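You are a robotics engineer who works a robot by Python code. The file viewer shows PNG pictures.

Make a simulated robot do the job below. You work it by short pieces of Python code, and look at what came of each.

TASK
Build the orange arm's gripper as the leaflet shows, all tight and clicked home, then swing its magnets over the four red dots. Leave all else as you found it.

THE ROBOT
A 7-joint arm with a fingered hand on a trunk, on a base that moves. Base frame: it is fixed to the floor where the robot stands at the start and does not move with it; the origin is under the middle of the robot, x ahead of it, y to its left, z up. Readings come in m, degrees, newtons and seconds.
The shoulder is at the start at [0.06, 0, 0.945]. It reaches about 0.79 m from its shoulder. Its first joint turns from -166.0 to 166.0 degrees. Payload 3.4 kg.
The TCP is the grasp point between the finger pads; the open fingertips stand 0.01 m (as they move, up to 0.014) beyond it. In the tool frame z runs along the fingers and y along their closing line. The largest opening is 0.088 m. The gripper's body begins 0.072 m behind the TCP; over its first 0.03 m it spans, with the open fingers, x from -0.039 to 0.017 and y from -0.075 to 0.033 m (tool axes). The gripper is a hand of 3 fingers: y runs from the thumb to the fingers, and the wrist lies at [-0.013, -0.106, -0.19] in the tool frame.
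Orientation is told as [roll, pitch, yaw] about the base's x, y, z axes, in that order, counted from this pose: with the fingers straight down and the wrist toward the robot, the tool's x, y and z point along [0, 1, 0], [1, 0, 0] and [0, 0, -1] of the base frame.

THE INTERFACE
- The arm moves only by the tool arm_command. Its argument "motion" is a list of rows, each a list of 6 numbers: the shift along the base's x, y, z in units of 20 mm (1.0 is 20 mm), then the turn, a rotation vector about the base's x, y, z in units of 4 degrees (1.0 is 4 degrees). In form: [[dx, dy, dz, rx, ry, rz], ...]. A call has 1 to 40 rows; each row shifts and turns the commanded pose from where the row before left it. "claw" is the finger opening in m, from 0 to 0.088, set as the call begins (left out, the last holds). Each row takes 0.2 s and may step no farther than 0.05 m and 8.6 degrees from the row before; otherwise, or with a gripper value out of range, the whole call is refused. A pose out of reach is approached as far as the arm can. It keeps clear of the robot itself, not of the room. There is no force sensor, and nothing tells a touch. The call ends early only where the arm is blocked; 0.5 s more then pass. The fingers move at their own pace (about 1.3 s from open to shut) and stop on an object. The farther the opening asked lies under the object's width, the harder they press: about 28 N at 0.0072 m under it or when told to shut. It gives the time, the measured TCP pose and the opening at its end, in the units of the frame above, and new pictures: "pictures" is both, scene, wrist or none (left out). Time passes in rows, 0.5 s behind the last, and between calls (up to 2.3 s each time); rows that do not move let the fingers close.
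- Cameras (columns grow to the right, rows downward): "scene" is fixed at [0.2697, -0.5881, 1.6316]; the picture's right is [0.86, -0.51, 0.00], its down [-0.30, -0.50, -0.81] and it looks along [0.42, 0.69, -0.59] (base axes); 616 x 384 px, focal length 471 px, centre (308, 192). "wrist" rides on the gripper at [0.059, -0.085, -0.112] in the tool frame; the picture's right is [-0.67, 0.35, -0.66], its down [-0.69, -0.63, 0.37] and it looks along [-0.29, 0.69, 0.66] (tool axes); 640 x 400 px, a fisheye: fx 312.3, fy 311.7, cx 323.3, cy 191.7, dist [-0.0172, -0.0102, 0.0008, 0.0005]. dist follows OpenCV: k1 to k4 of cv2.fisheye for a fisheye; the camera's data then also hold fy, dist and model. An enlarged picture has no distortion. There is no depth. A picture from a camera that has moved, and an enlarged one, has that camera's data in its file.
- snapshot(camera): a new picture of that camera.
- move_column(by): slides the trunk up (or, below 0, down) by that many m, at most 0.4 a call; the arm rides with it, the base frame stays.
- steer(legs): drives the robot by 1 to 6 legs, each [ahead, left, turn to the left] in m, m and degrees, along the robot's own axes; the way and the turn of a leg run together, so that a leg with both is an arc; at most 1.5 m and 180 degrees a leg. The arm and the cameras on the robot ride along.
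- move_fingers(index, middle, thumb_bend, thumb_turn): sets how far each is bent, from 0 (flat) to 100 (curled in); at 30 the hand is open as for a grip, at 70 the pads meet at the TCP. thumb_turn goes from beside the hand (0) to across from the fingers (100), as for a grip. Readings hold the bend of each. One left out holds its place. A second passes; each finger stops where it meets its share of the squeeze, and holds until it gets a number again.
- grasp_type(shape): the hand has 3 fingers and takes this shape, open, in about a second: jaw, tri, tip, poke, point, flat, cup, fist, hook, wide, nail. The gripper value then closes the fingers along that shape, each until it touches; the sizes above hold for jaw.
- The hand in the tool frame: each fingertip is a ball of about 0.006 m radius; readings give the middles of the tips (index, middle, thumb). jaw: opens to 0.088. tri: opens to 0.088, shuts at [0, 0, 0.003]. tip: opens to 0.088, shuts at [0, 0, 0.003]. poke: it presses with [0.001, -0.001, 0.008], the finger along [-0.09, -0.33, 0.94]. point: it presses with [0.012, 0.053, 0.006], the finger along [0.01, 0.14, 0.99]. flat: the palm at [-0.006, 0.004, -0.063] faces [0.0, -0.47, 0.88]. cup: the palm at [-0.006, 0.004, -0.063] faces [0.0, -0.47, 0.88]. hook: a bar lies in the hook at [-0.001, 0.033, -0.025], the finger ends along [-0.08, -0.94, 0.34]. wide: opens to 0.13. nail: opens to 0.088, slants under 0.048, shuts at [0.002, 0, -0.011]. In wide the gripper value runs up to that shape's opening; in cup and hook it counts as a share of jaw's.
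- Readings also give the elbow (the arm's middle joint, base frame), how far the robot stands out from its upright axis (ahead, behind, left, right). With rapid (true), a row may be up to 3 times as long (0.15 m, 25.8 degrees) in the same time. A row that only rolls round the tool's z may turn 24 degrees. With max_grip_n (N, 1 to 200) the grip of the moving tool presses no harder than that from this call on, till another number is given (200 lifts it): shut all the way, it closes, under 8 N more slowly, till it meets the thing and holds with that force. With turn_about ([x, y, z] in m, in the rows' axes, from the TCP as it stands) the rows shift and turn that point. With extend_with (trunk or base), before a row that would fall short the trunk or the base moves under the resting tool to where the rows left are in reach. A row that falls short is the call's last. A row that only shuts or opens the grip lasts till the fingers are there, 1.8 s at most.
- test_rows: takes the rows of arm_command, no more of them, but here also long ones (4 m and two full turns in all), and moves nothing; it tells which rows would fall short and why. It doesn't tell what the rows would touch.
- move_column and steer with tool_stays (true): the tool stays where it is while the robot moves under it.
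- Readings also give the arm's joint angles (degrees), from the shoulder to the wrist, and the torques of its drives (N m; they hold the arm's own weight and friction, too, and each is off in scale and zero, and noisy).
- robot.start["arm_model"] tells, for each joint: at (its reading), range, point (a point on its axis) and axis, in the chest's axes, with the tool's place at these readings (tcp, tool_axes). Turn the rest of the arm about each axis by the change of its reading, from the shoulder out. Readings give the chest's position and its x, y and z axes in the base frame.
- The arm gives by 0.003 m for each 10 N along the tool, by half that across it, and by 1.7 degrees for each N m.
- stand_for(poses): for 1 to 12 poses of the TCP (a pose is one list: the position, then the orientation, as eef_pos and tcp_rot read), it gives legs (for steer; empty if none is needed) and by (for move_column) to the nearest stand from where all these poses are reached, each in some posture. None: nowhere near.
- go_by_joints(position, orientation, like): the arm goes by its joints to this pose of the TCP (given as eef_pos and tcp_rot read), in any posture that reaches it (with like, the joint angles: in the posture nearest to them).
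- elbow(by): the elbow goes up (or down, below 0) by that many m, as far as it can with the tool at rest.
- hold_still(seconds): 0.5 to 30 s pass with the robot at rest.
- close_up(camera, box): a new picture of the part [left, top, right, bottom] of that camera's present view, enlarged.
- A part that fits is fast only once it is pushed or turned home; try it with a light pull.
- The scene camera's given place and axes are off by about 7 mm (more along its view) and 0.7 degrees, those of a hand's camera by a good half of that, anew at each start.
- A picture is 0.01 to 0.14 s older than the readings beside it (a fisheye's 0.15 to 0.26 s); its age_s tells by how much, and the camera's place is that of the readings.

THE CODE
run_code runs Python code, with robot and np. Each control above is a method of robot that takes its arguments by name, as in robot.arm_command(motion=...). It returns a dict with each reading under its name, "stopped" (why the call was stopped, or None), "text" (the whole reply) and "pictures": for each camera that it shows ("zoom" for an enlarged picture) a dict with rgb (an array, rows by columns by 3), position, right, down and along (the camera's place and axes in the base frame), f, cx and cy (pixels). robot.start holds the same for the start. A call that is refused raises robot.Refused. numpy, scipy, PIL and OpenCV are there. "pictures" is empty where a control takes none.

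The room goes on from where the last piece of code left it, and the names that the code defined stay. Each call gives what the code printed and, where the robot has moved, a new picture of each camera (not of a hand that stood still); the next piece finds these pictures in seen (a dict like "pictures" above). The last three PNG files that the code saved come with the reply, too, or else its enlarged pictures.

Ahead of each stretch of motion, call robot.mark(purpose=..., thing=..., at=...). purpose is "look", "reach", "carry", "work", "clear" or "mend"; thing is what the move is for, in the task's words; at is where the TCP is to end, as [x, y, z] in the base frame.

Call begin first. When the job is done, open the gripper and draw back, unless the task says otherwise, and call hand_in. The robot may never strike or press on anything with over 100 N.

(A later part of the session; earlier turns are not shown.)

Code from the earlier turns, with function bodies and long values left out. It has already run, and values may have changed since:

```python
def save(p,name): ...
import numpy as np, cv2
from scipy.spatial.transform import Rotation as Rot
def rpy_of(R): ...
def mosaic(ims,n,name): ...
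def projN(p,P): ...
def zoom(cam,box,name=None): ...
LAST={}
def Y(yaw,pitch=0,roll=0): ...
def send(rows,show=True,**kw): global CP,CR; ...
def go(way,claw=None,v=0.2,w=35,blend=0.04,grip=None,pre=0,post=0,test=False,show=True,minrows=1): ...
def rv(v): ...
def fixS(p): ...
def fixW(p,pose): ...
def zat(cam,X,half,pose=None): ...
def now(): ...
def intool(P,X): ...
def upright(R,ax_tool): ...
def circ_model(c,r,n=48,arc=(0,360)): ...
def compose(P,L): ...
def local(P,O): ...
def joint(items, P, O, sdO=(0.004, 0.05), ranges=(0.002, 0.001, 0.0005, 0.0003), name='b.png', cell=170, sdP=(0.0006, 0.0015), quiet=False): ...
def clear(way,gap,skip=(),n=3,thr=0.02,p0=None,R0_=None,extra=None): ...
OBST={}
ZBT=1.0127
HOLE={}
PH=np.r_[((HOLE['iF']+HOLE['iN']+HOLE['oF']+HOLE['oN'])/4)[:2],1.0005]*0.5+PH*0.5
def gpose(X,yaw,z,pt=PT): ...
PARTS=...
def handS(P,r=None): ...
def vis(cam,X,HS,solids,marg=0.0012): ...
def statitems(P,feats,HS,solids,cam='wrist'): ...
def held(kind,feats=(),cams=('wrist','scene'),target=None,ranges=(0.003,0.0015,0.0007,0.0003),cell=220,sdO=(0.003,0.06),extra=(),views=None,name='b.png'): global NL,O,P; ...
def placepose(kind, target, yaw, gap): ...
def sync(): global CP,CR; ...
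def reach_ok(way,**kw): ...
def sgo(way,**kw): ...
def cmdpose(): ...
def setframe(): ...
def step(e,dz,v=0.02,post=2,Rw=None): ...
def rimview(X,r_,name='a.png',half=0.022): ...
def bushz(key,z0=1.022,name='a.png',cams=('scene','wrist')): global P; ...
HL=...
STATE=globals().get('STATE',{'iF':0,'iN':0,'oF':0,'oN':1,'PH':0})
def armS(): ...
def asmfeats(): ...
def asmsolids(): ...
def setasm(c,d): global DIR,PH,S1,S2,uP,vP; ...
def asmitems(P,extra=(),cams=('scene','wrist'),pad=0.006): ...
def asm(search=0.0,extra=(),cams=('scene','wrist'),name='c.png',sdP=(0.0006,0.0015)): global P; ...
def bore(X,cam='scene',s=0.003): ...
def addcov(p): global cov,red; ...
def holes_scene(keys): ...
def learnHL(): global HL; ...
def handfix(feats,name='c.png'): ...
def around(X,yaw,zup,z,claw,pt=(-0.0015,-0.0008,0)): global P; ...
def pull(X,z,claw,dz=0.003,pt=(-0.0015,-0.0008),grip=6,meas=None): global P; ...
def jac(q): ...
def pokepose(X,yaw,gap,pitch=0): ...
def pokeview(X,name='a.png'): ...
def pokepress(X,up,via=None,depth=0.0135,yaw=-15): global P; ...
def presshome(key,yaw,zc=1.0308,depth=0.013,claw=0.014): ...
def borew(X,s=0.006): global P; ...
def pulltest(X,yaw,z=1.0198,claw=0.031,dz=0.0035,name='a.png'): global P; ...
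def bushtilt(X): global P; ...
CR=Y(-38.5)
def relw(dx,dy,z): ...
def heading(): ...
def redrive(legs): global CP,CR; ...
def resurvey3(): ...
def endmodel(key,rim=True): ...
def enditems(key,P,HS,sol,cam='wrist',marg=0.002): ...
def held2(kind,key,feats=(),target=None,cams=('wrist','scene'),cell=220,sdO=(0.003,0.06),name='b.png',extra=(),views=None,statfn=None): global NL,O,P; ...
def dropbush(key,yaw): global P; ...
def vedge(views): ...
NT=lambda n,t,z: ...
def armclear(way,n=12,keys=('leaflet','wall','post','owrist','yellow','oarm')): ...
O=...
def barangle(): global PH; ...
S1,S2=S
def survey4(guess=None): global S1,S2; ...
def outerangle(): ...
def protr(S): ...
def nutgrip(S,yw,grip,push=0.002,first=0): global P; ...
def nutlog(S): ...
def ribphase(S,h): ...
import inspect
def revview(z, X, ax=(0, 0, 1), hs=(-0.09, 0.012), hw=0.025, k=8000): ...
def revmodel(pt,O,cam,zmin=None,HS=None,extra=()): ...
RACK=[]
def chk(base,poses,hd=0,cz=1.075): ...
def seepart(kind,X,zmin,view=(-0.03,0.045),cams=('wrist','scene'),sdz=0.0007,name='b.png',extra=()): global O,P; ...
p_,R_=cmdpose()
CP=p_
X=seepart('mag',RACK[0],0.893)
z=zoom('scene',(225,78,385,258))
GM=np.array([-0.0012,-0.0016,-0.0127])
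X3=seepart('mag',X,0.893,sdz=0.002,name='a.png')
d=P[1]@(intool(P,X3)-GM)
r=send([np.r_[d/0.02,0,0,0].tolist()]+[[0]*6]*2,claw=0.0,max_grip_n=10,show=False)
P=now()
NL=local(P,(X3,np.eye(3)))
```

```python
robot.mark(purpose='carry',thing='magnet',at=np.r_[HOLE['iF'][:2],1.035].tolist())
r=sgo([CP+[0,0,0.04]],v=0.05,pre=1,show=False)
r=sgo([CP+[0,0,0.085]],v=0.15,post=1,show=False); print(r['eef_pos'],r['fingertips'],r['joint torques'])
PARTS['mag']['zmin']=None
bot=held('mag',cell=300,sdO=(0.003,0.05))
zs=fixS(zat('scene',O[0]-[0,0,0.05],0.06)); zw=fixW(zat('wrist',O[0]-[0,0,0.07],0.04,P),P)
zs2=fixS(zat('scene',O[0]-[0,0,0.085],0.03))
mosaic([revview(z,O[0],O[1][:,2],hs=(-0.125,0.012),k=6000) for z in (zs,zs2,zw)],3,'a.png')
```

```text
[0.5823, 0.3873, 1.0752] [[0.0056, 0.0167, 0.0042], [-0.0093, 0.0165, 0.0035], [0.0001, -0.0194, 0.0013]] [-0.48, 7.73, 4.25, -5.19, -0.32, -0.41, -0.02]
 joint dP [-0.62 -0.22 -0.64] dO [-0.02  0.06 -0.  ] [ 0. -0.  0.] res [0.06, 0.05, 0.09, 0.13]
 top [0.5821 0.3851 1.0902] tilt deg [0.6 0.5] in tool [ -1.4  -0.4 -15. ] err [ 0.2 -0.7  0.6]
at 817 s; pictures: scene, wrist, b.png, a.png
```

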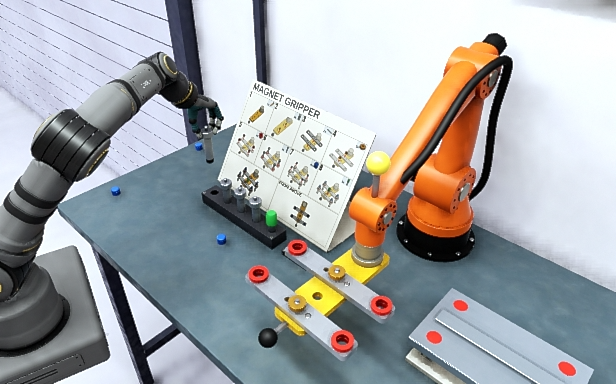

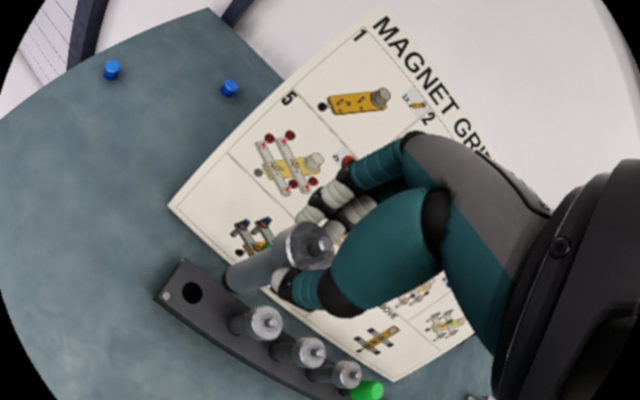

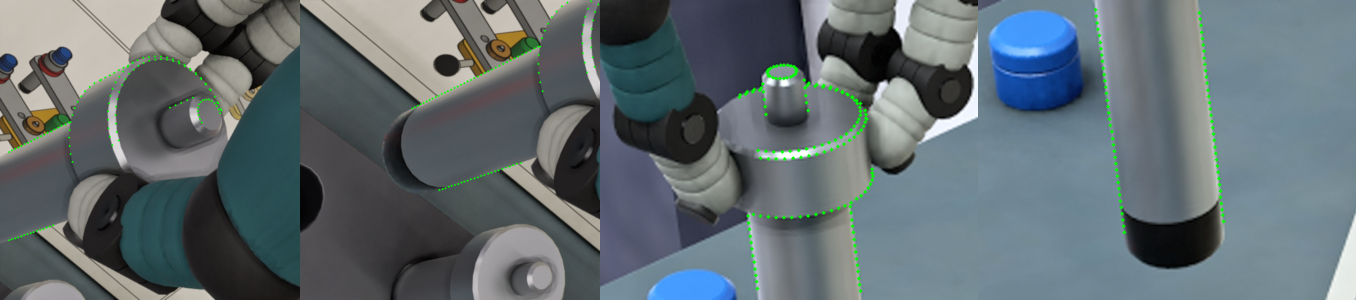

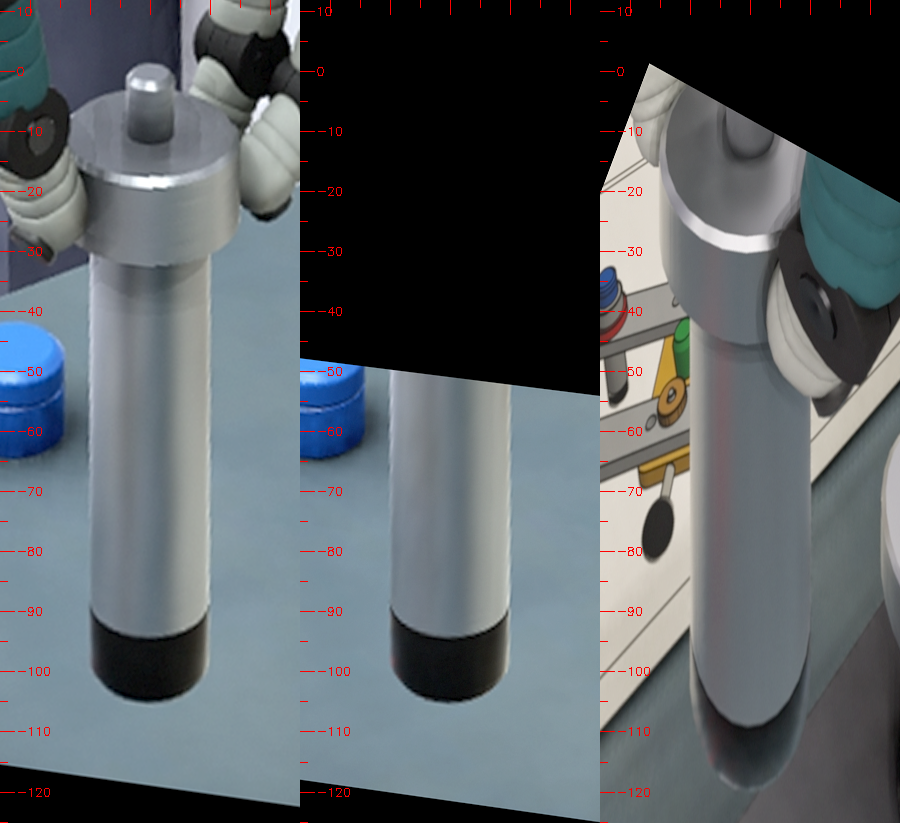

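```python
LM=0.100; ZBU=ZBT+0.0083
PARTS['mag'].update(cyl=[(0.004,-0.010,-0.0012),(0.015,-0.024,-0.011),(0.010,-0.0985,-0.024)],circ=[(0.0028,0),(0.014,-0.010),(0.015,-0.011),(0.015,-0.024),(0.010,-0.0885),(0.010,-0.0985)],bot=LM,views=[(-0.018,0.028),(-0.080,0.03)],zmin=ZBU+0.0005)
def bushfn(key):
    def f(P,HS,sol):
        X=np.r_[HOLE[key][:2],ZBU]; M=[circ_model(X,0.0103,70),circ_model(X,0.018,90),endmodel(key,False)]
        Q=np.vstack([m[0] for m in M]); T=np.vstack([m[1] for m in M]); z=fixW(zat('wrist',X,0.04,P),P)
        ok=vis(z['position'],Q,HS,sol,0.002); uv=projN(z,Q); H,W=z['rgb'].shape[:2]; ok&=(uv[:,0]>8)&(uv[:,0]<W-8)&(uv[:,1]>8)&(uv[:,1]<H-8)
        return [(z,(Q[ok],T[ok]),False,True)]+statitems(P,[(c,r_) for c,r_ in ((S1,0.00294),(S2,0.00294),(PH,0.00937))][:3 if STATE['PH']==0 else 2],HS,sol)
    return f
def magsee(key,cell=200):
    return held2('mag',key,target=np.r_[HOLE[key][:2],ZBU],statfn=bushfn(key),sdO=(0.002,0.02),cell=cell)
KEY='iF'; TG=np.r_[HOLE[KEY][:2],ZBU]
c,R=placepose('mag',TG,8,0.006)
way=[(np.array([0.575,0.25,1.14]),Y(13)),(np.r_[c[:2]+[-0.002,0.03],1.14],R),(c+[0,0,0.012],R),(c,R)]
ex=np.array([np.r_[NL[0]-s*NL[1][:,2],0.011] for s in np.linspace(0.02,0.09,8)])
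clear(way,0.03,extra=ex,skip=('rack0','dowel')); armclear(way); print(c,rpy_of(R))
r=sgo(way,v=0.2,w=30,blend=0.025,post=2,show=False)
e=magsee(KEY)
```

```text
clearance: [('barIn', 13, 'held', 0.98)]
arm clearance {} q end [-101.  -59.  -81.   80.  -59.   64.   -1.] elbow [ 0.191 -0.059  1.216]
[ 0.5988 -0.0211  1.112 ] [ 0.7093 -1.1161  7.9931]
 joint dP [-0.14 -0.09  0.17] dO [-0.1  -0.11  0.1 ] [ 0.1 -0.  -0. ] res [0.07, 0.06, 0.08, 0.15, 0.08, 0.05]
 pre [ 1.3 -0.4 -0.1] top [ 0.5974 -0.0237  1.1306] tilt [-1.8 -1.8] in tool [ -1.6  -1.8 -15.5] err [ 0.6 -0.4  3.2]
 bottom rel target mm [1.05 2.48 9.67]
at 821 s; pictures: scene, wrist, b.png
```

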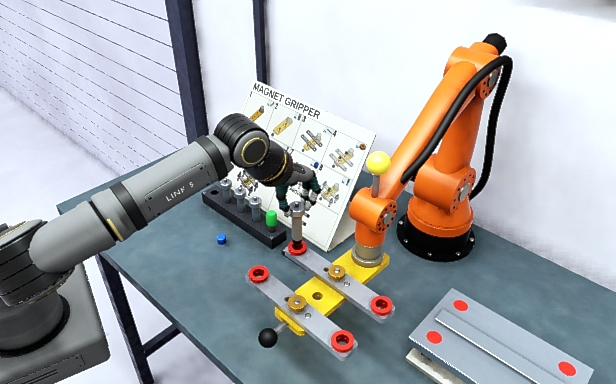

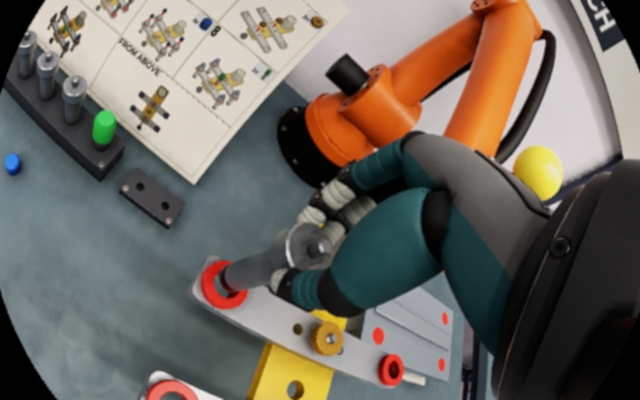

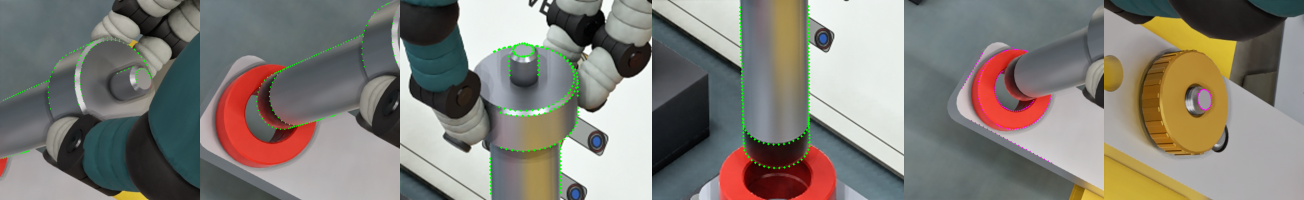

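```python
print(LAST['tcp_rot'],rpy_of(P[1]).round(2),rpy_of(CR).round(2),LAST['fingertips']); print(np.degrees(NL[1][:2,2]).round(2))
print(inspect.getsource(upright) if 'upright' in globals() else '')
e=magsee(KEY,cell=300)
```

```text
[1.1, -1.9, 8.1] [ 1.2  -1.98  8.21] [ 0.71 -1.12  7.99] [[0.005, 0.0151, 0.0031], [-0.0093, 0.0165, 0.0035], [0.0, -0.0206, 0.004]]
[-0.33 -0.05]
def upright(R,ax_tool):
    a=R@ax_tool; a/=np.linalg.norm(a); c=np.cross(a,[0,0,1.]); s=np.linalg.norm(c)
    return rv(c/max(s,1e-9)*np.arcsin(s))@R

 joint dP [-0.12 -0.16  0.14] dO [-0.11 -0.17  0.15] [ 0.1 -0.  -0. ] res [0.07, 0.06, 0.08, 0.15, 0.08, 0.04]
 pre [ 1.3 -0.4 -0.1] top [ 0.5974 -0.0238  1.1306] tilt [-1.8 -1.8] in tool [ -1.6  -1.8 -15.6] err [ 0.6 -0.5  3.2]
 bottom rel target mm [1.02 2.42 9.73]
at 821 s; pictures: b.png
```

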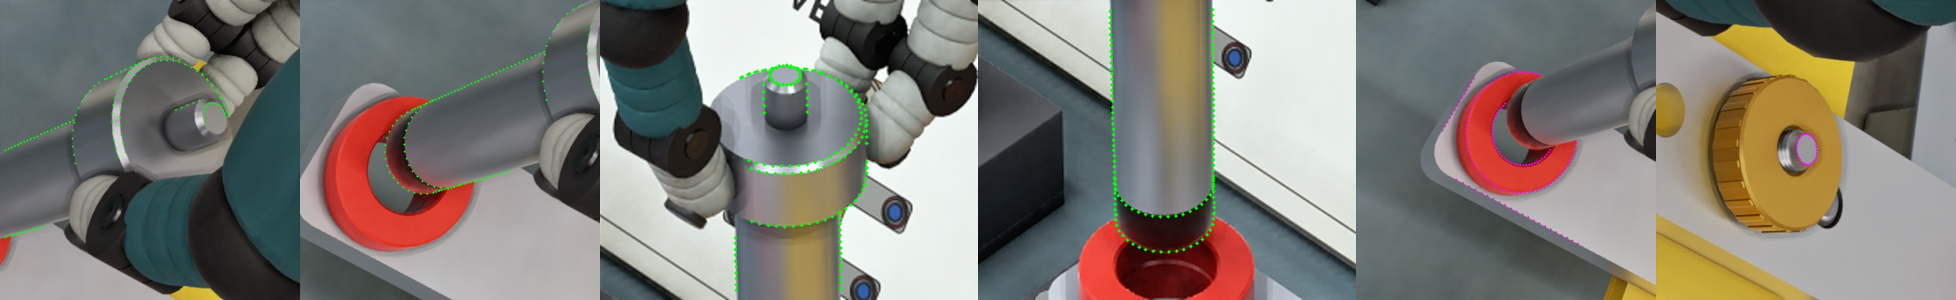

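```python
def uprot(f=1.0):
    a=O[1][:,2]; c=np.cross(a,[0,0,1.]); return rv(c*f)
r=step(e,-(e[2]-0.0035),v=0.03,Rw=uprot())
e=magsee(KEY)
```

```text
t 822.2 [0.5987, -0.0189, 1.1073] err [-1.7  1.9  1.6] [[0.005, 0.0151, 0.0031], [-0.0093, 0.0165, 0.0035], [0.0, -0.0206, 0.004]] None
 joint dP [-0.1  -0.08  0.19] dO [-0.05 -0.08  0.08] [ 0.1 -0.  -0. ] res [0.05, 0.04, 0.08, 0.09, 0.09, 0.04, 0.03]
 pre [ 0.7 -1.7  0.1] top [ 0.5992 -0.0228  1.1235] tilt [ 0.1 -0.5] in tool [ -1.9  -1.7 -15.3] err [0.1 0.1 2.4]
 bottom rel target mm [-0.5   1.22  2.5 ]
at 822 s; pictures: scene, wrist, b.png
```

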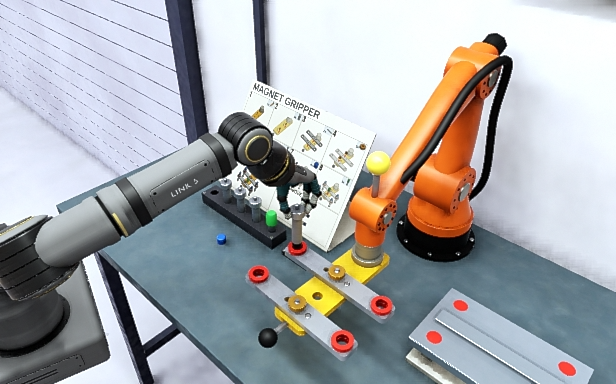

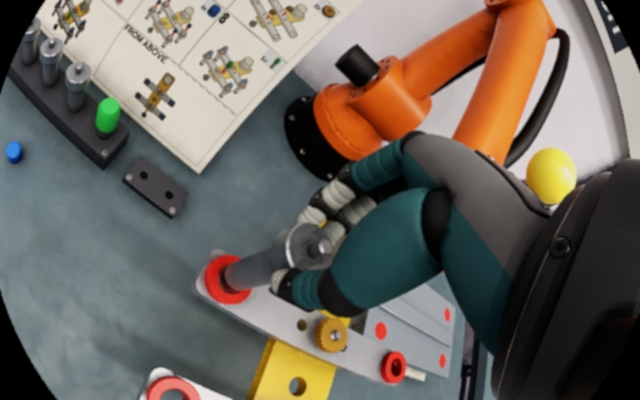

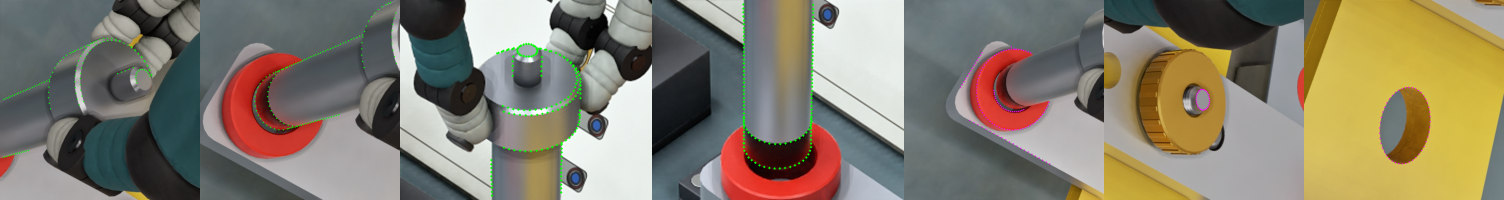

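```python
r=step(e,-0.0018,v=0.01,Rw=uprot(0.6))
e=magsee(KEY)
```

```text
t 823.3 [0.6011, -0.0206, 1.1057] err [0.3 1.  1.8] [[0.005, 0.0151, 0.0031], [-0.0093, 0.0165, 0.0035], [0.0, -0.0206, 0.004]] None
 joint dP [-0.14 -0.1   0.17] dO [-0.13 -0.14  0.13] [ 0.  -0.1 -0. ] res [0.04, 0.04, 0.09, 0.1, 0.09, 0.05, 0.02]
 pre [ 0.2  0.3 -1.2] top [ 0.5999 -0.023   1.1212] tilt [-0.  -0.1] in tool [ -1.8  -2.  -15.6] err [0.7 0.5 1.6]
 bottom rel target mm [0.53 0.17 0.17]
at 823 s; pictures: scene, wrist, b.png
```

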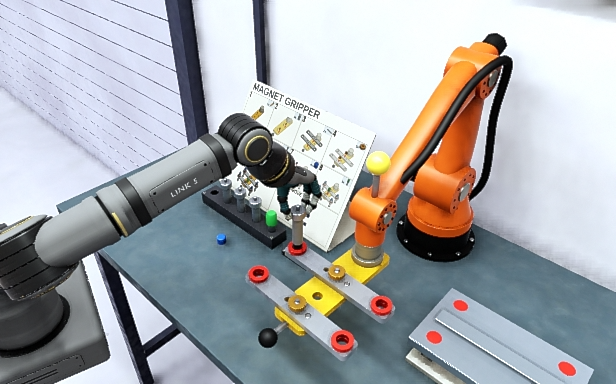

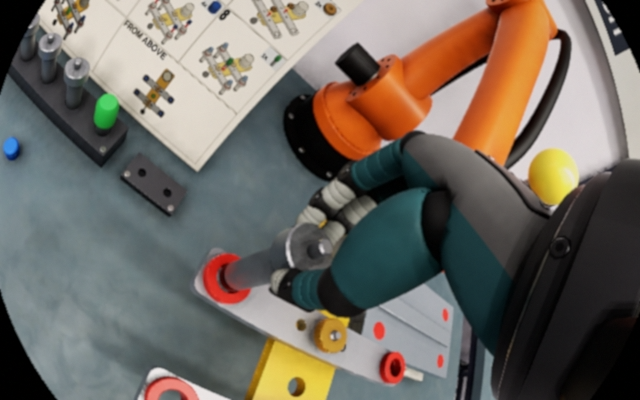

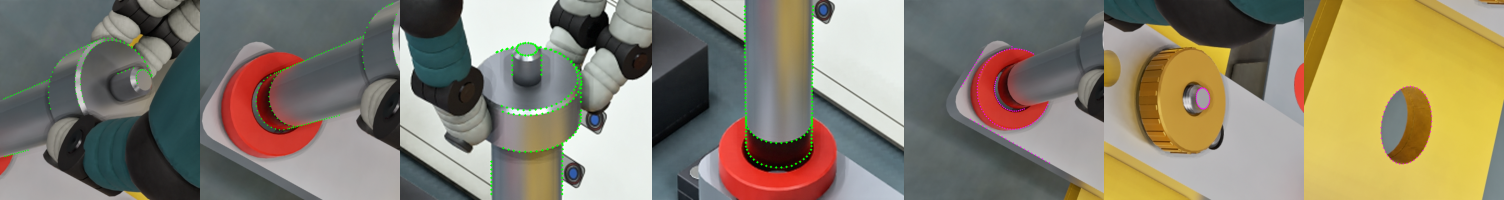

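```python
r=step(e*0.6,-0.006,v=0.012)
e=magsee(KEY)
```

```text
t 824.9 [0.602, -0.0217, 1.0974] err [ 1.5 -0.  -0.5] [[0.0047, 0.0118, 0.0018], [-0.0086, 0.0153, 0.0033], [-0.0004, -0.0161, 0.0023]] None
 joint dP [-0.09  0.15  0.17] dO [ 0.13  0.08 -0.11] [0.1 0.  0. ] res [0.08, 0.08, 0.09, 0.08, 0.15, 0.09, 0.05]
 pre [ 1.1 -1.2 -0.8] top [ 0.6017 -0.0257  1.1096] tilt [ 1.9 -2.2] in tool [ -3.8  -0.5 -11.9] err [ 1.2 -0.4 -0.3]
 bottom rel target mm [ -1.02   1.2  -11.31]
at 825 s; pictures: scene, wrist, b.png
```

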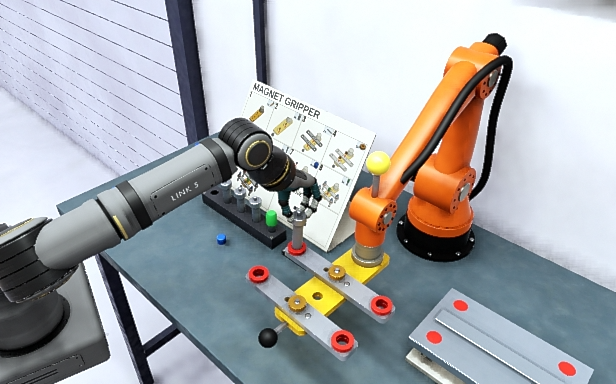

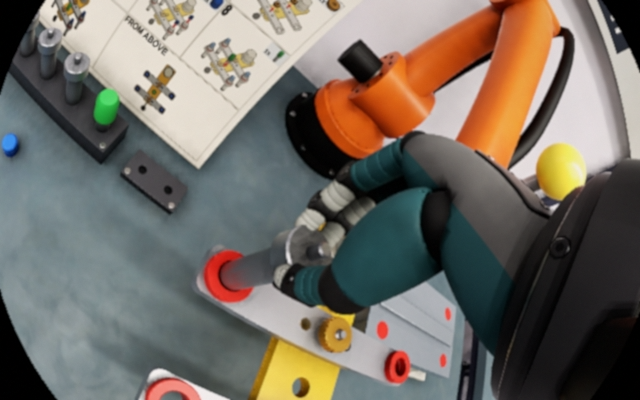

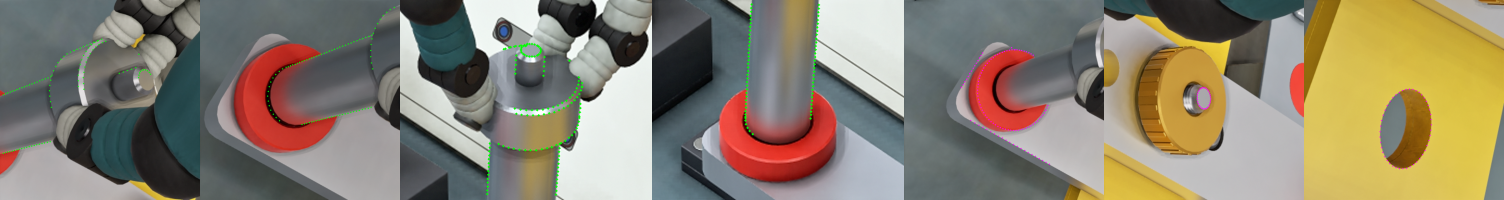

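```python
def topcorr(key): return O[0][:2]-HOLE[key][:2]
d=topcorr(KEY); print(d)
r=sgo([CP+[-d[0],-d[1],-0.001],CP+[-d[0],-d[1],-0.015]],v=0.02,blend=0.002,post=1,show=False); print(r['eef_pos'],r['fingertips'],r['joint torques'])
e=magsee(KEY)
```

```text
[ 0.0023 -0.0027]
[0.5989, -0.0199, 1.0835] [[0.0047, 0.0118, 0.0018], [-0.0102, 0.0153, 0.0035], [0.0009, -0.0163, 0.0021]] [-0.38, 8.09, 5.47, -2.63, 0.18, -0.53, 0.02]
 joint dP [ 0.2  -0.19 -0.54] dO [-0.21 -0.09  0.  ] [-1.2  0.5  0. ] res [0.15, 0.12, 0.13, 0.08, 0.29, 0.13]
 pre [ 2.2 -0.4  0.1] top [ 0.599  -0.0229  1.0964] tilt [0.7 0.2] in tool [ -3.2  -4.7 -13.5] err [ 5.  -0.2 -0.1]
 bottom rel target mm [ -1.67  -0.15 -24.56]
at 827 s; pictures: scene, wrist, b.png
```

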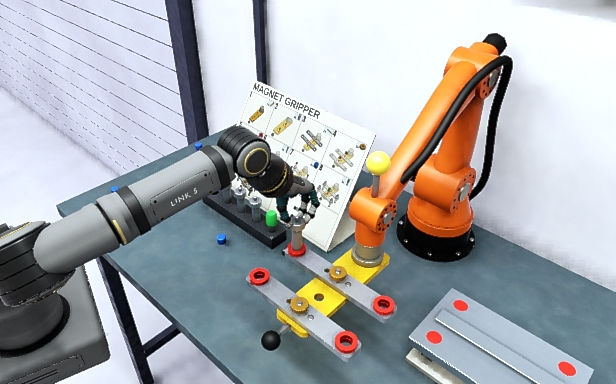

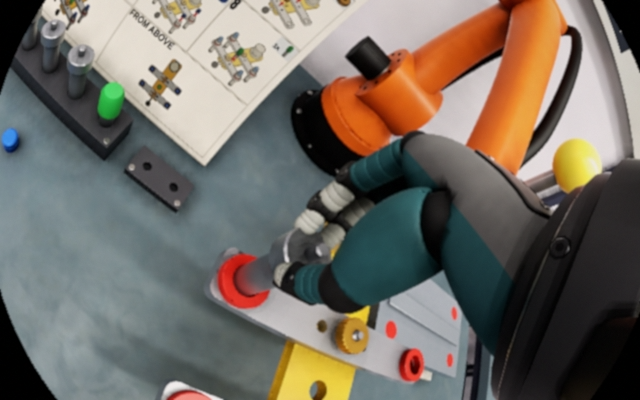

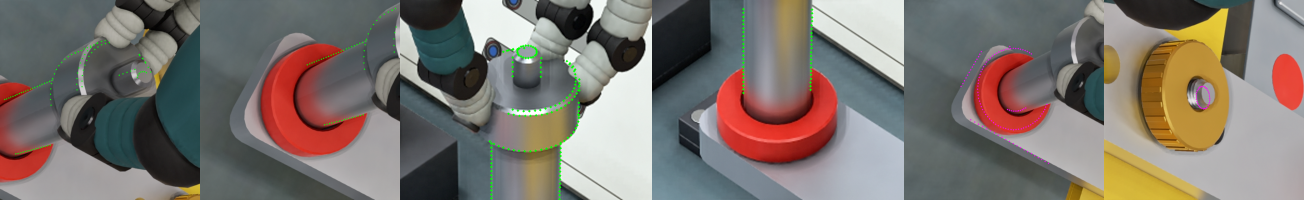

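```python
survey4(); 
P=now(); O=compose(P,NL)
e=magsee(KEY,cell=260); print(HOLE[KEY],topcorr(KEY))
z=zat('scene',HOLE[KEY]+[0,0,0.04],0.07); save(z,'a.png')
```

```text
PH [ 0.5781 -0.1357] DIR 16.06 len 99.9 moved [ 1.  -3.7]
 joint dP [-0.23  0.15  0.17] dO [ 0.07  0.09 -0.1 ] [-0.  0. -0.] res [0.07, 0.07, 0.09, 0.03, 0.27, 0.03]
 pre [ 1.3  0.1 -0. ] top [ 0.5991 -0.0225  1.0962] tilt [1.8 2.3] in tool [ -2.8  -1.8 -12.3] err [ 2.2 -0.7  0.9]
 bottom rel target mm [ -1.4   -0.31 -24.7 ]
[ 0.5974 -0.0262  1.0127] [0.0017 0.0037]
at 827 s; pictures: b.png, a.png
```

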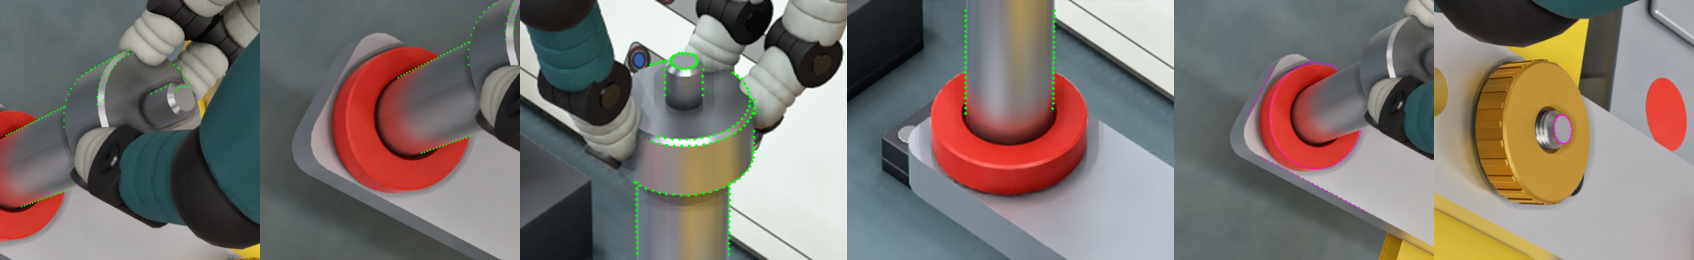

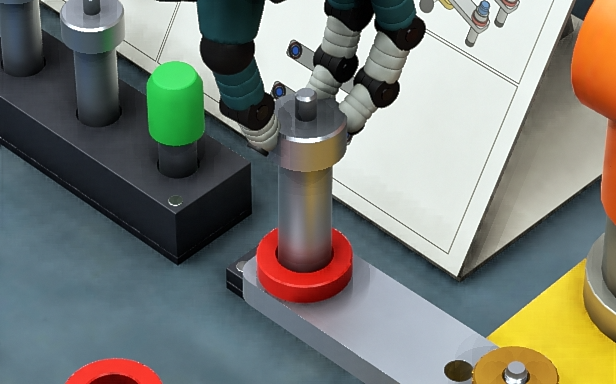

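```python
d=topcorr(KEY)
r=sgo([CP+[-d[0],-d[1],-0.001],CP+[-d[0],-d[1],-0.028]],v=0.03,blend=0.002,post=1,show=False); print(r['eef_pos'],r['fingertips'],r['joint torques'])
survey4(); PARTS['mag']['views']=[(-0.03,0.035)]
e=magsee(KEY,cell=260); print(HOLE[KEY],topcorr(KEY))
```

```text
[0.5971, -0.0228, 1.0555] [[0.006, 0.0121, 0.0024], [-0.0086, 0.0148, 0.0043], [-0.0003, -0.015, 0.002]] [0.72, 8.54, 5.36, -2.36, 0.07, -0.1, 0.05]
 PH [ 0.5782 -0.1358] DIR 16.09 len 99.9 moved [ 0.  -0.1]
 joint dP [-0.04  0.02  0.07] dO [-0.02 -0.07 -0.06] [ 0.5 -0.3 -0. ] res [0.25, 0.07, 0.27, 0.03]
 pre [ 1.  -0.6  0.5] top [ 0.5967 -0.0274  1.0674] tilt [ 1.1 -0.4] in tool [ -3.7  -2.5 -11.7] err [ 2.1 -0.8  0.7]
 bottom rel target mm [ -2.59  -0.36 -53.54]
[ 0.5973 -0.0263  1.0127] [-0.0006 -0.0011]
at 829 s; pictures: scene, wrist, b.png
```

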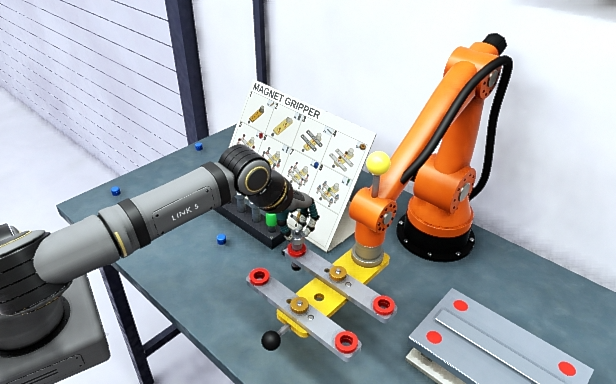

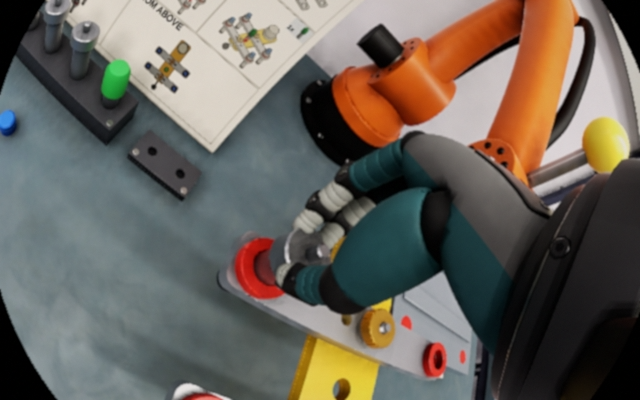

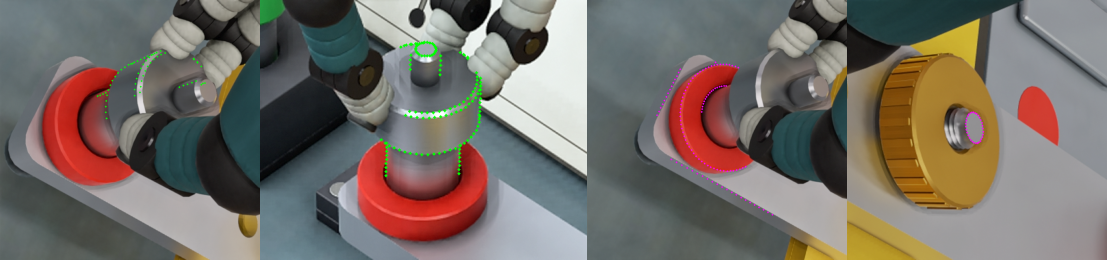

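```python
d=topcorr(KEY)
r=sgo([CP+[-d[0],-d[1],-0.003],CP+[-d[0],-d[1],-0.0225]],v=0.03,blend=0.002,post=2,show=False); print(r['eef_pos'],r['fingertips'],r['joint torques'])
survey4()
e=magsee(KEY,cell=260); print(HOLE[KEY],topcorr(KEY))
z=fixS(zat('scene',HOLE[KEY]+[0,0,0.018],0.028)); save(z,'a.png')
```

```text
[0.597, -0.0229, 1.0336] [[0.006, 0.0121, 0.0024], [-0.0112, 0.0151, 0.0029], [0.0008, -0.0162, 0.0029]] [0.49, 7.83, 4.27, -1.33, 0.12, 0.15, 0.01]
 PH [ 0.5782 -0.1359] DIR 16.14 len 99.9 moved [ 0.  -0.1]
 joint dP [-0.03  0.02  0.03] dO [ 0.06  0.07 -0.1 ] [-0.1  0.   0. ] res [0.06, 0.06, 0.08, 0.03]
 pre [ 0.3  1.1 -0.1] top [ 0.5972 -0.0252  1.0454] tilt [0.7 0.3] in tool [ -3.9  -1.1 -11.3] err [0.7 0.3 1.6]
 bottom rel target mm [ -1.21   0.76 -75.57]
[ 0.5973 -0.0264  1.0127] [-0.0001  0.0012]
at 830 s; pictures: scene, wrist, b.png, a.png
```

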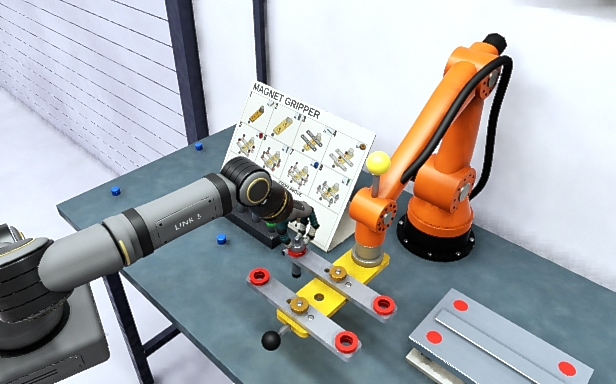

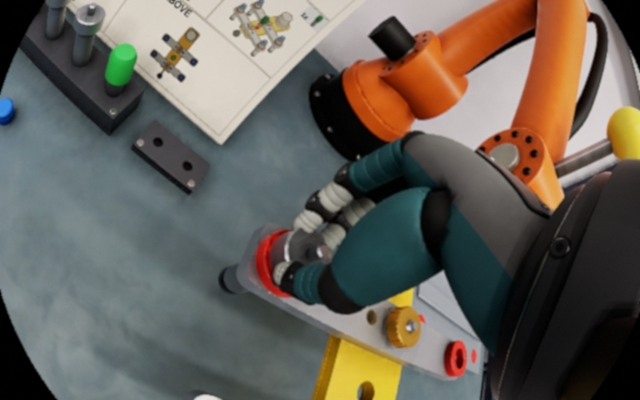

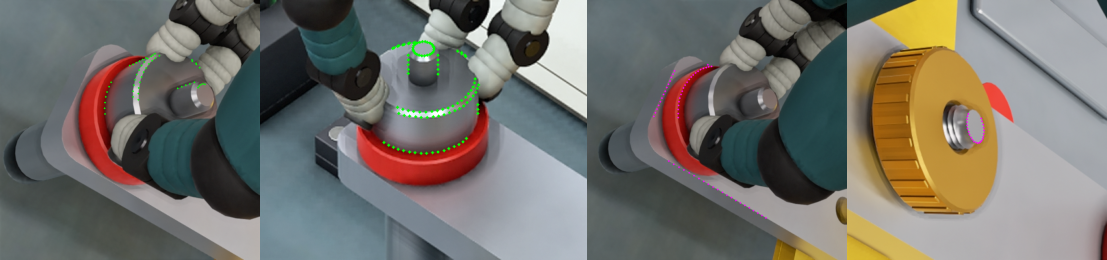

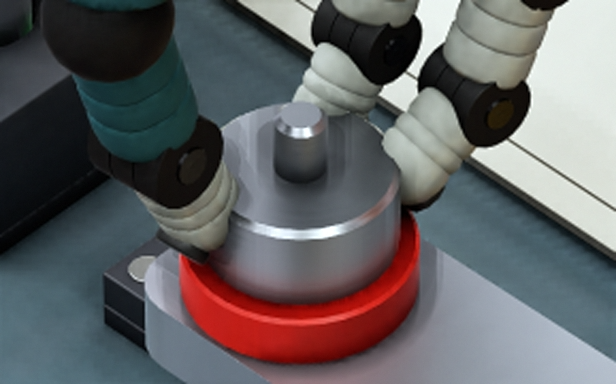

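```python
MT=O[0].copy(); MT[:2]=HOLE[KEY][:2]
robot.mark(purpose='work',thing='magnet',at=np.r_[MT[:2],1.045].tolist())
r=sgo([CP+[0,0,0.018]],v=0.04,claw=0.034,pre=1,show=False)
P=now(); X=seepart('mag',np.r_[MT[:2],1.0454],ZBU+0.0005,view=(-0.016,0.028),sdz=0.002); print(r['fingertips'])
z=fixS(zat('scene',HOLE[KEY]+[0,0,0.018],0.028)); save(z,'a.png')
```

```text
joint dP [-0.09 -0.09 -0.15] dO [ 0.33  0.62 -0.64] [-0.  0. -0.] res [0.16, 0.06]
 part [ 0.5966 -0.0256  1.0457] vs guess [-0.7  0.8  0.3] in tool [-3.5 -2.3  6.3] err [ 1.3 -0.   1.5]
[[0.0049, 0.0229, 0.0039], [-0.0098, 0.0227, 0.0019], [-0.0006, -0.0228, 0.002]]
at 833 s; pictures: scene, wrist, b.png, a.png
```

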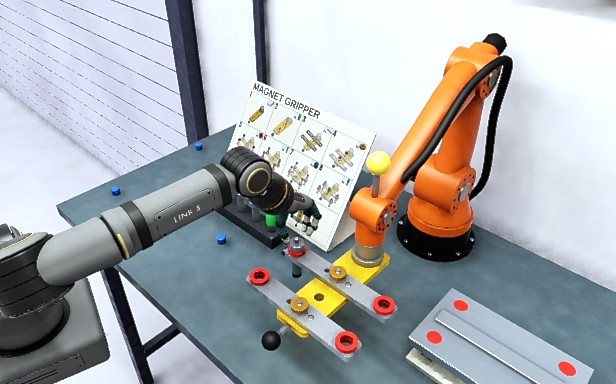

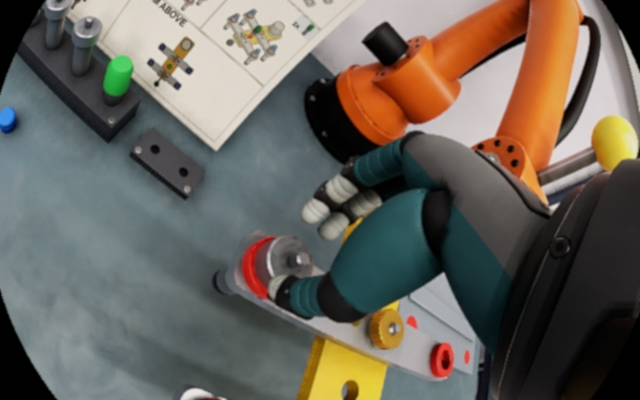

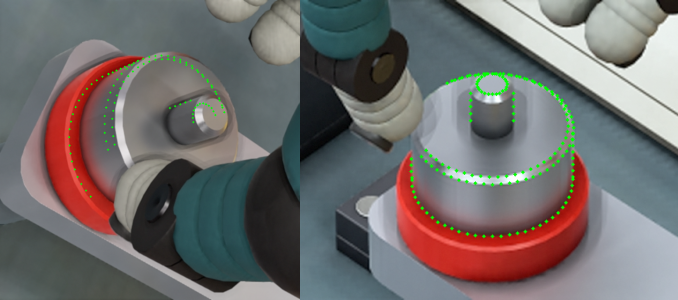

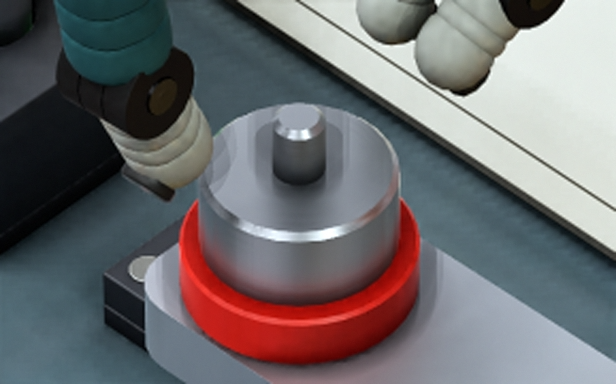

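```python
r=robot.hold_still(seconds=0.5) if False else None
def magtop(key,z0=1.0454):
    X=np.r_[HOLE[key][:2],z0]; z=fixS(zat('scene',X-[0,0,0.014],0.028)); O_=(X,np.eye(3)); HS=np.vstack([handS(P),armS()]); PARTS['mag']['zmin']=ZBU+0.0005
    for k in range(2):
        it=[(z,revmodel(PARTS['mag'],O_,z['position'],ZBU+0.0005,HS),True,False)]
        _,O_=joint(it,(np.zeros(3),np.eye(3)),O_,sdO=(np.array([.0003,.0003,.004]),0.004),ranges=(0.004,0.002,0.001,0.0005,0.0003) if k==0 else (0.001,0.0005,0.0003),name=None,quiet=True)
    return O_[0],z
P=now(); Xm,z0=magtop(KEY); print(Xm)
dxy=(np.r_[X[:2],0]-(P[0]+P[1]@[-0.0015,0.001,0]))[:2]; dz=1.0465-P[0][2]; print(dxy,dz)
r=sgo([CP+np.r_[dxy,0],CP+np.r_[dxy,dz]],v=0.02,blend=0.002,claw=0.009,grip=25,show=False,minrows=4)
P=now(); print(r['eef_pos'],r['fingertips'])
r=go([CP+[0,0,-0.0135]],v=0.025,post=2,show=False); print(' pressed',r['eef_pos'],'err',((np.array(r['eef_pos'])-CP)*1000).round(1),r['joint torques'],r['fingertips'],r['stopped'])
P=now(); Xm,z1=magtop(KEY); print(Xm); mosaic([z0['rgb'],z1['rgb']],2,'a.png')
```

```text
[ 0.5965 -0.0259  1.046 ]
[-0.0031 -0.0027] -0.005589623895826179
[0.5934, -0.0242, 1.0461] [[0.0043, 0.0054, 0.0021], [-0.0091, 0.0088, 0.0022], [0.0006, -0.0067, 0.001]]
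 pressed [0.5923, -0.0248, 1.0433] err [-1.7 -0.5 11.9] [-0.71, 2.26, -3.42, 2.84, -0.05, 1.88, -0.18] [[0.0047, 0.0074, 0.0029], [-0.0095, 0.0097, 0.0028], [0.0001, -0.0123, 0.0024]] None
[ 0.5971 -0.0263  1.0446]
at 836 s; pictures: scene, wrist, a.png
```

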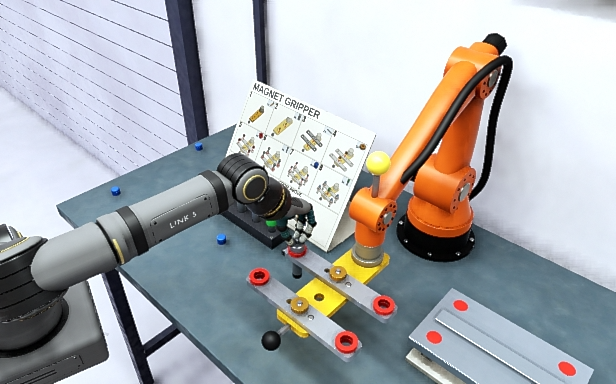

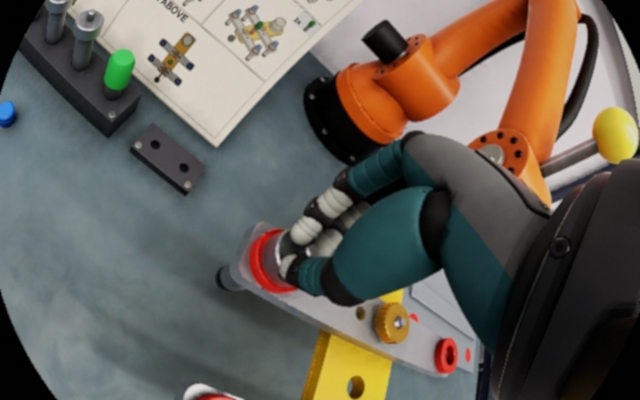

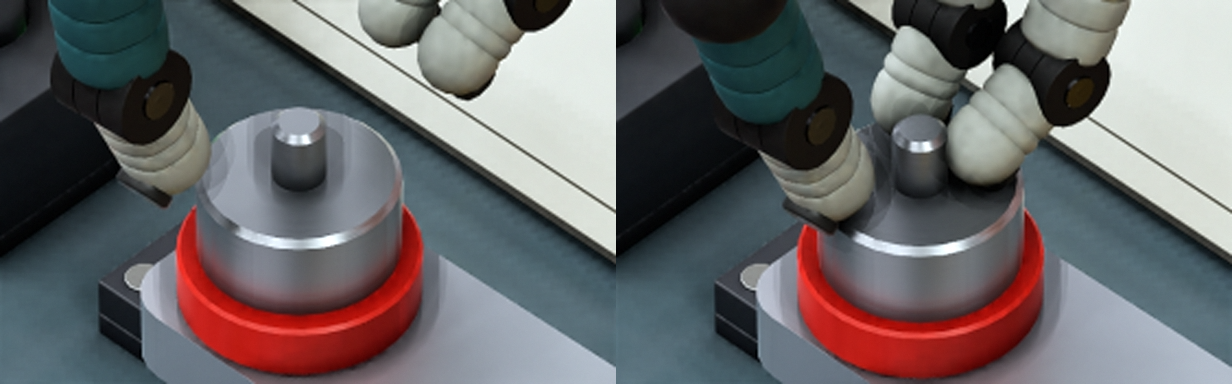

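```python
r=sgo([CP+[0,0,0.0155]],v=0.03,show=False)
r=send([[0]*6]*2,claw=0.042,show=False)
P=now(); Xm,z2=magtop(KEY); print('free',Xm,r['eef_pos'])
d=P[1]@(intool(P,Xm)-np.array([-0.0012,-0.0016,-0.0125])); print(d)
r=sgo([CP+[d[0],d[1],-0.003],CP+d],v=0.04,blend=0.002,post=1,show=False)
r=send([[0]*6]*3,claw=0.0,max_grip_n=8,show=False)
P=now(); Xm,z3=magtop(KEY); print('gripped',Xm,r['eef_pos'],r['fingertips'])
r=go([CP+[0,0,0.004]],v=0.012,post=2,show=False)
P=now(); Xm,z4=magtop(KEY); print('pulled',Xm,r['eef_pos'],r['fingertips'],((np.array(r['eef_pos'])-CP)*1000).round(1))
mosaic([z0['rgb'],z2['rgb'],z3['rgb'],z4['rgb']],2,'a.png')
```

```text
free [ 0.5971 -0.0263  1.0446] [0.5932, -0.0247, 1.046]
[ 0.0042 -0.0004 -0.0143]
gripped [ 0.5967 -0.026   1.0444] [0.5986, -0.0254, 1.0314] [[0.0063, 0.0138, 0.0035], [-0.0084, 0.0152, 0.0027], [0.0, -0.0232, 0.0014]]
pulled [ 0.5967 -0.0261  1.047 ] [0.5975, -0.0254, 1.0352] [[0.0055, 0.0141, 0.003], [-0.0089, 0.0139, 0.0034], [-0.0004, -0.0224, 0.0024]] [-0.7 -0.7 -1.3]
at 844 s; pictures: scene, wrist, a.png
```

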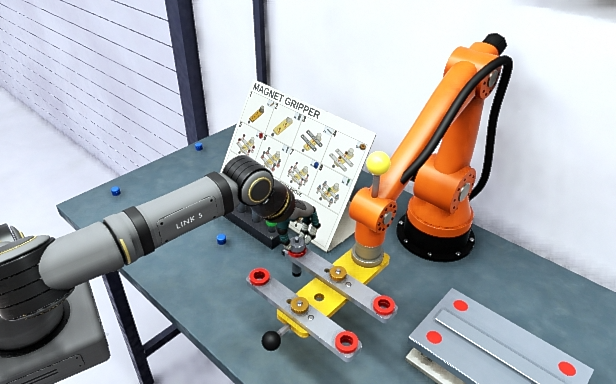

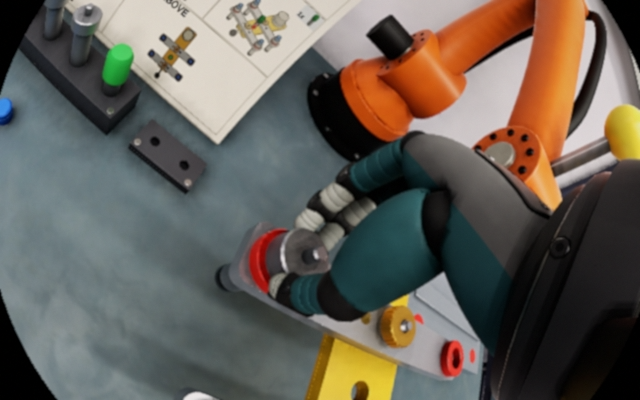

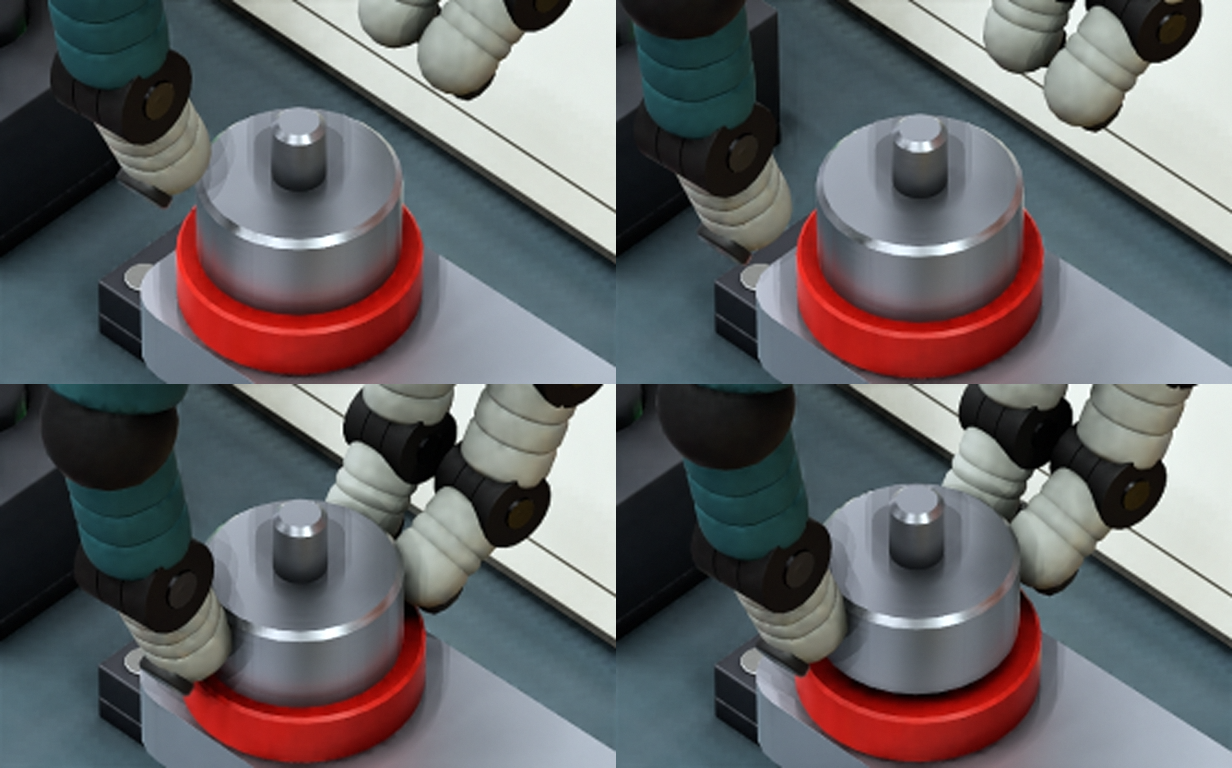

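```python
r=go([CP+[0,0,-0.0042]],v=0.02,show=False)
STATE[KEY]=2; del OBST['rack0']
robot.mark(purpose='clear',thing='magnet',at=(CP+[0,0,0.04]).tolist())
r=send([[0]*6],claw=0.046,show=False)
OFF=Rot.from_euler('xyz',[-0.45,0.7,0],degrees=True).as_matrix()   # the command frame is tilted by this much against my book
def YY(yaw): return OFF@Y(yaw)
DR=np.array([-0.001,-0.0027,0.0008])
def topick(i,yaw=16,via=(),claw=0.046,zh=0.974):
    c,R=gpose(RACK[i]+DR,yaw,zh); R=YY(yaw)
    way=list(via)+[(np.r_[c[:2]+[0,-0.012],zh+0.035],R),(np.r_[c[:2],zh+0.012],R),(c,R)]
    clear(way,claw,skip=('dowel',)); armclear(way)
    robot.mark(purpose='reach',thing='magnet' if i<4 else 'sensor',at=np.r_[c[:2],0.950].tolist())
    return sgo(way,claw=claw,v=0.2,w=40,blend=0.025,post=2,show=False)
r=topick(1,via=[(CP+[0,0,0.04],CR),(CP+[-0.003,0.06,0.045],YY(10))])
print(r['tcp_rot']); X=seepart('mag',RACK[1]+DR,0.893)
Xm,z=magtop('iF'); print(Xm); save(z,'a.png')
```

```text
clearance: [('barIn', 15, 'middle', 0.0), ('rack1', 16, 'index', 0.98)]
arm clearance {} q end [-147.  -47. -107.  100.  -79.   45.   54.] elbow [0.3   0.07  1.246]
[0.1, 0.5, 15.8]
 joint dP [-0.74  0.28 -0.37] dO [-0.15 -0.45  0.35] [-0.  0. -0.] res [0.07, 0.1]
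 part [0.5973 0.3319 0.9654] vs guess [-0.4 -1.3  1.9] in tool [-3.  -0.9  9.4] err [-0.5 -0.1  0.8]
[ 0.5964 -0.0259  1.0447]
at 850 s; pictures: scene, wrist, b.png, a.png
```

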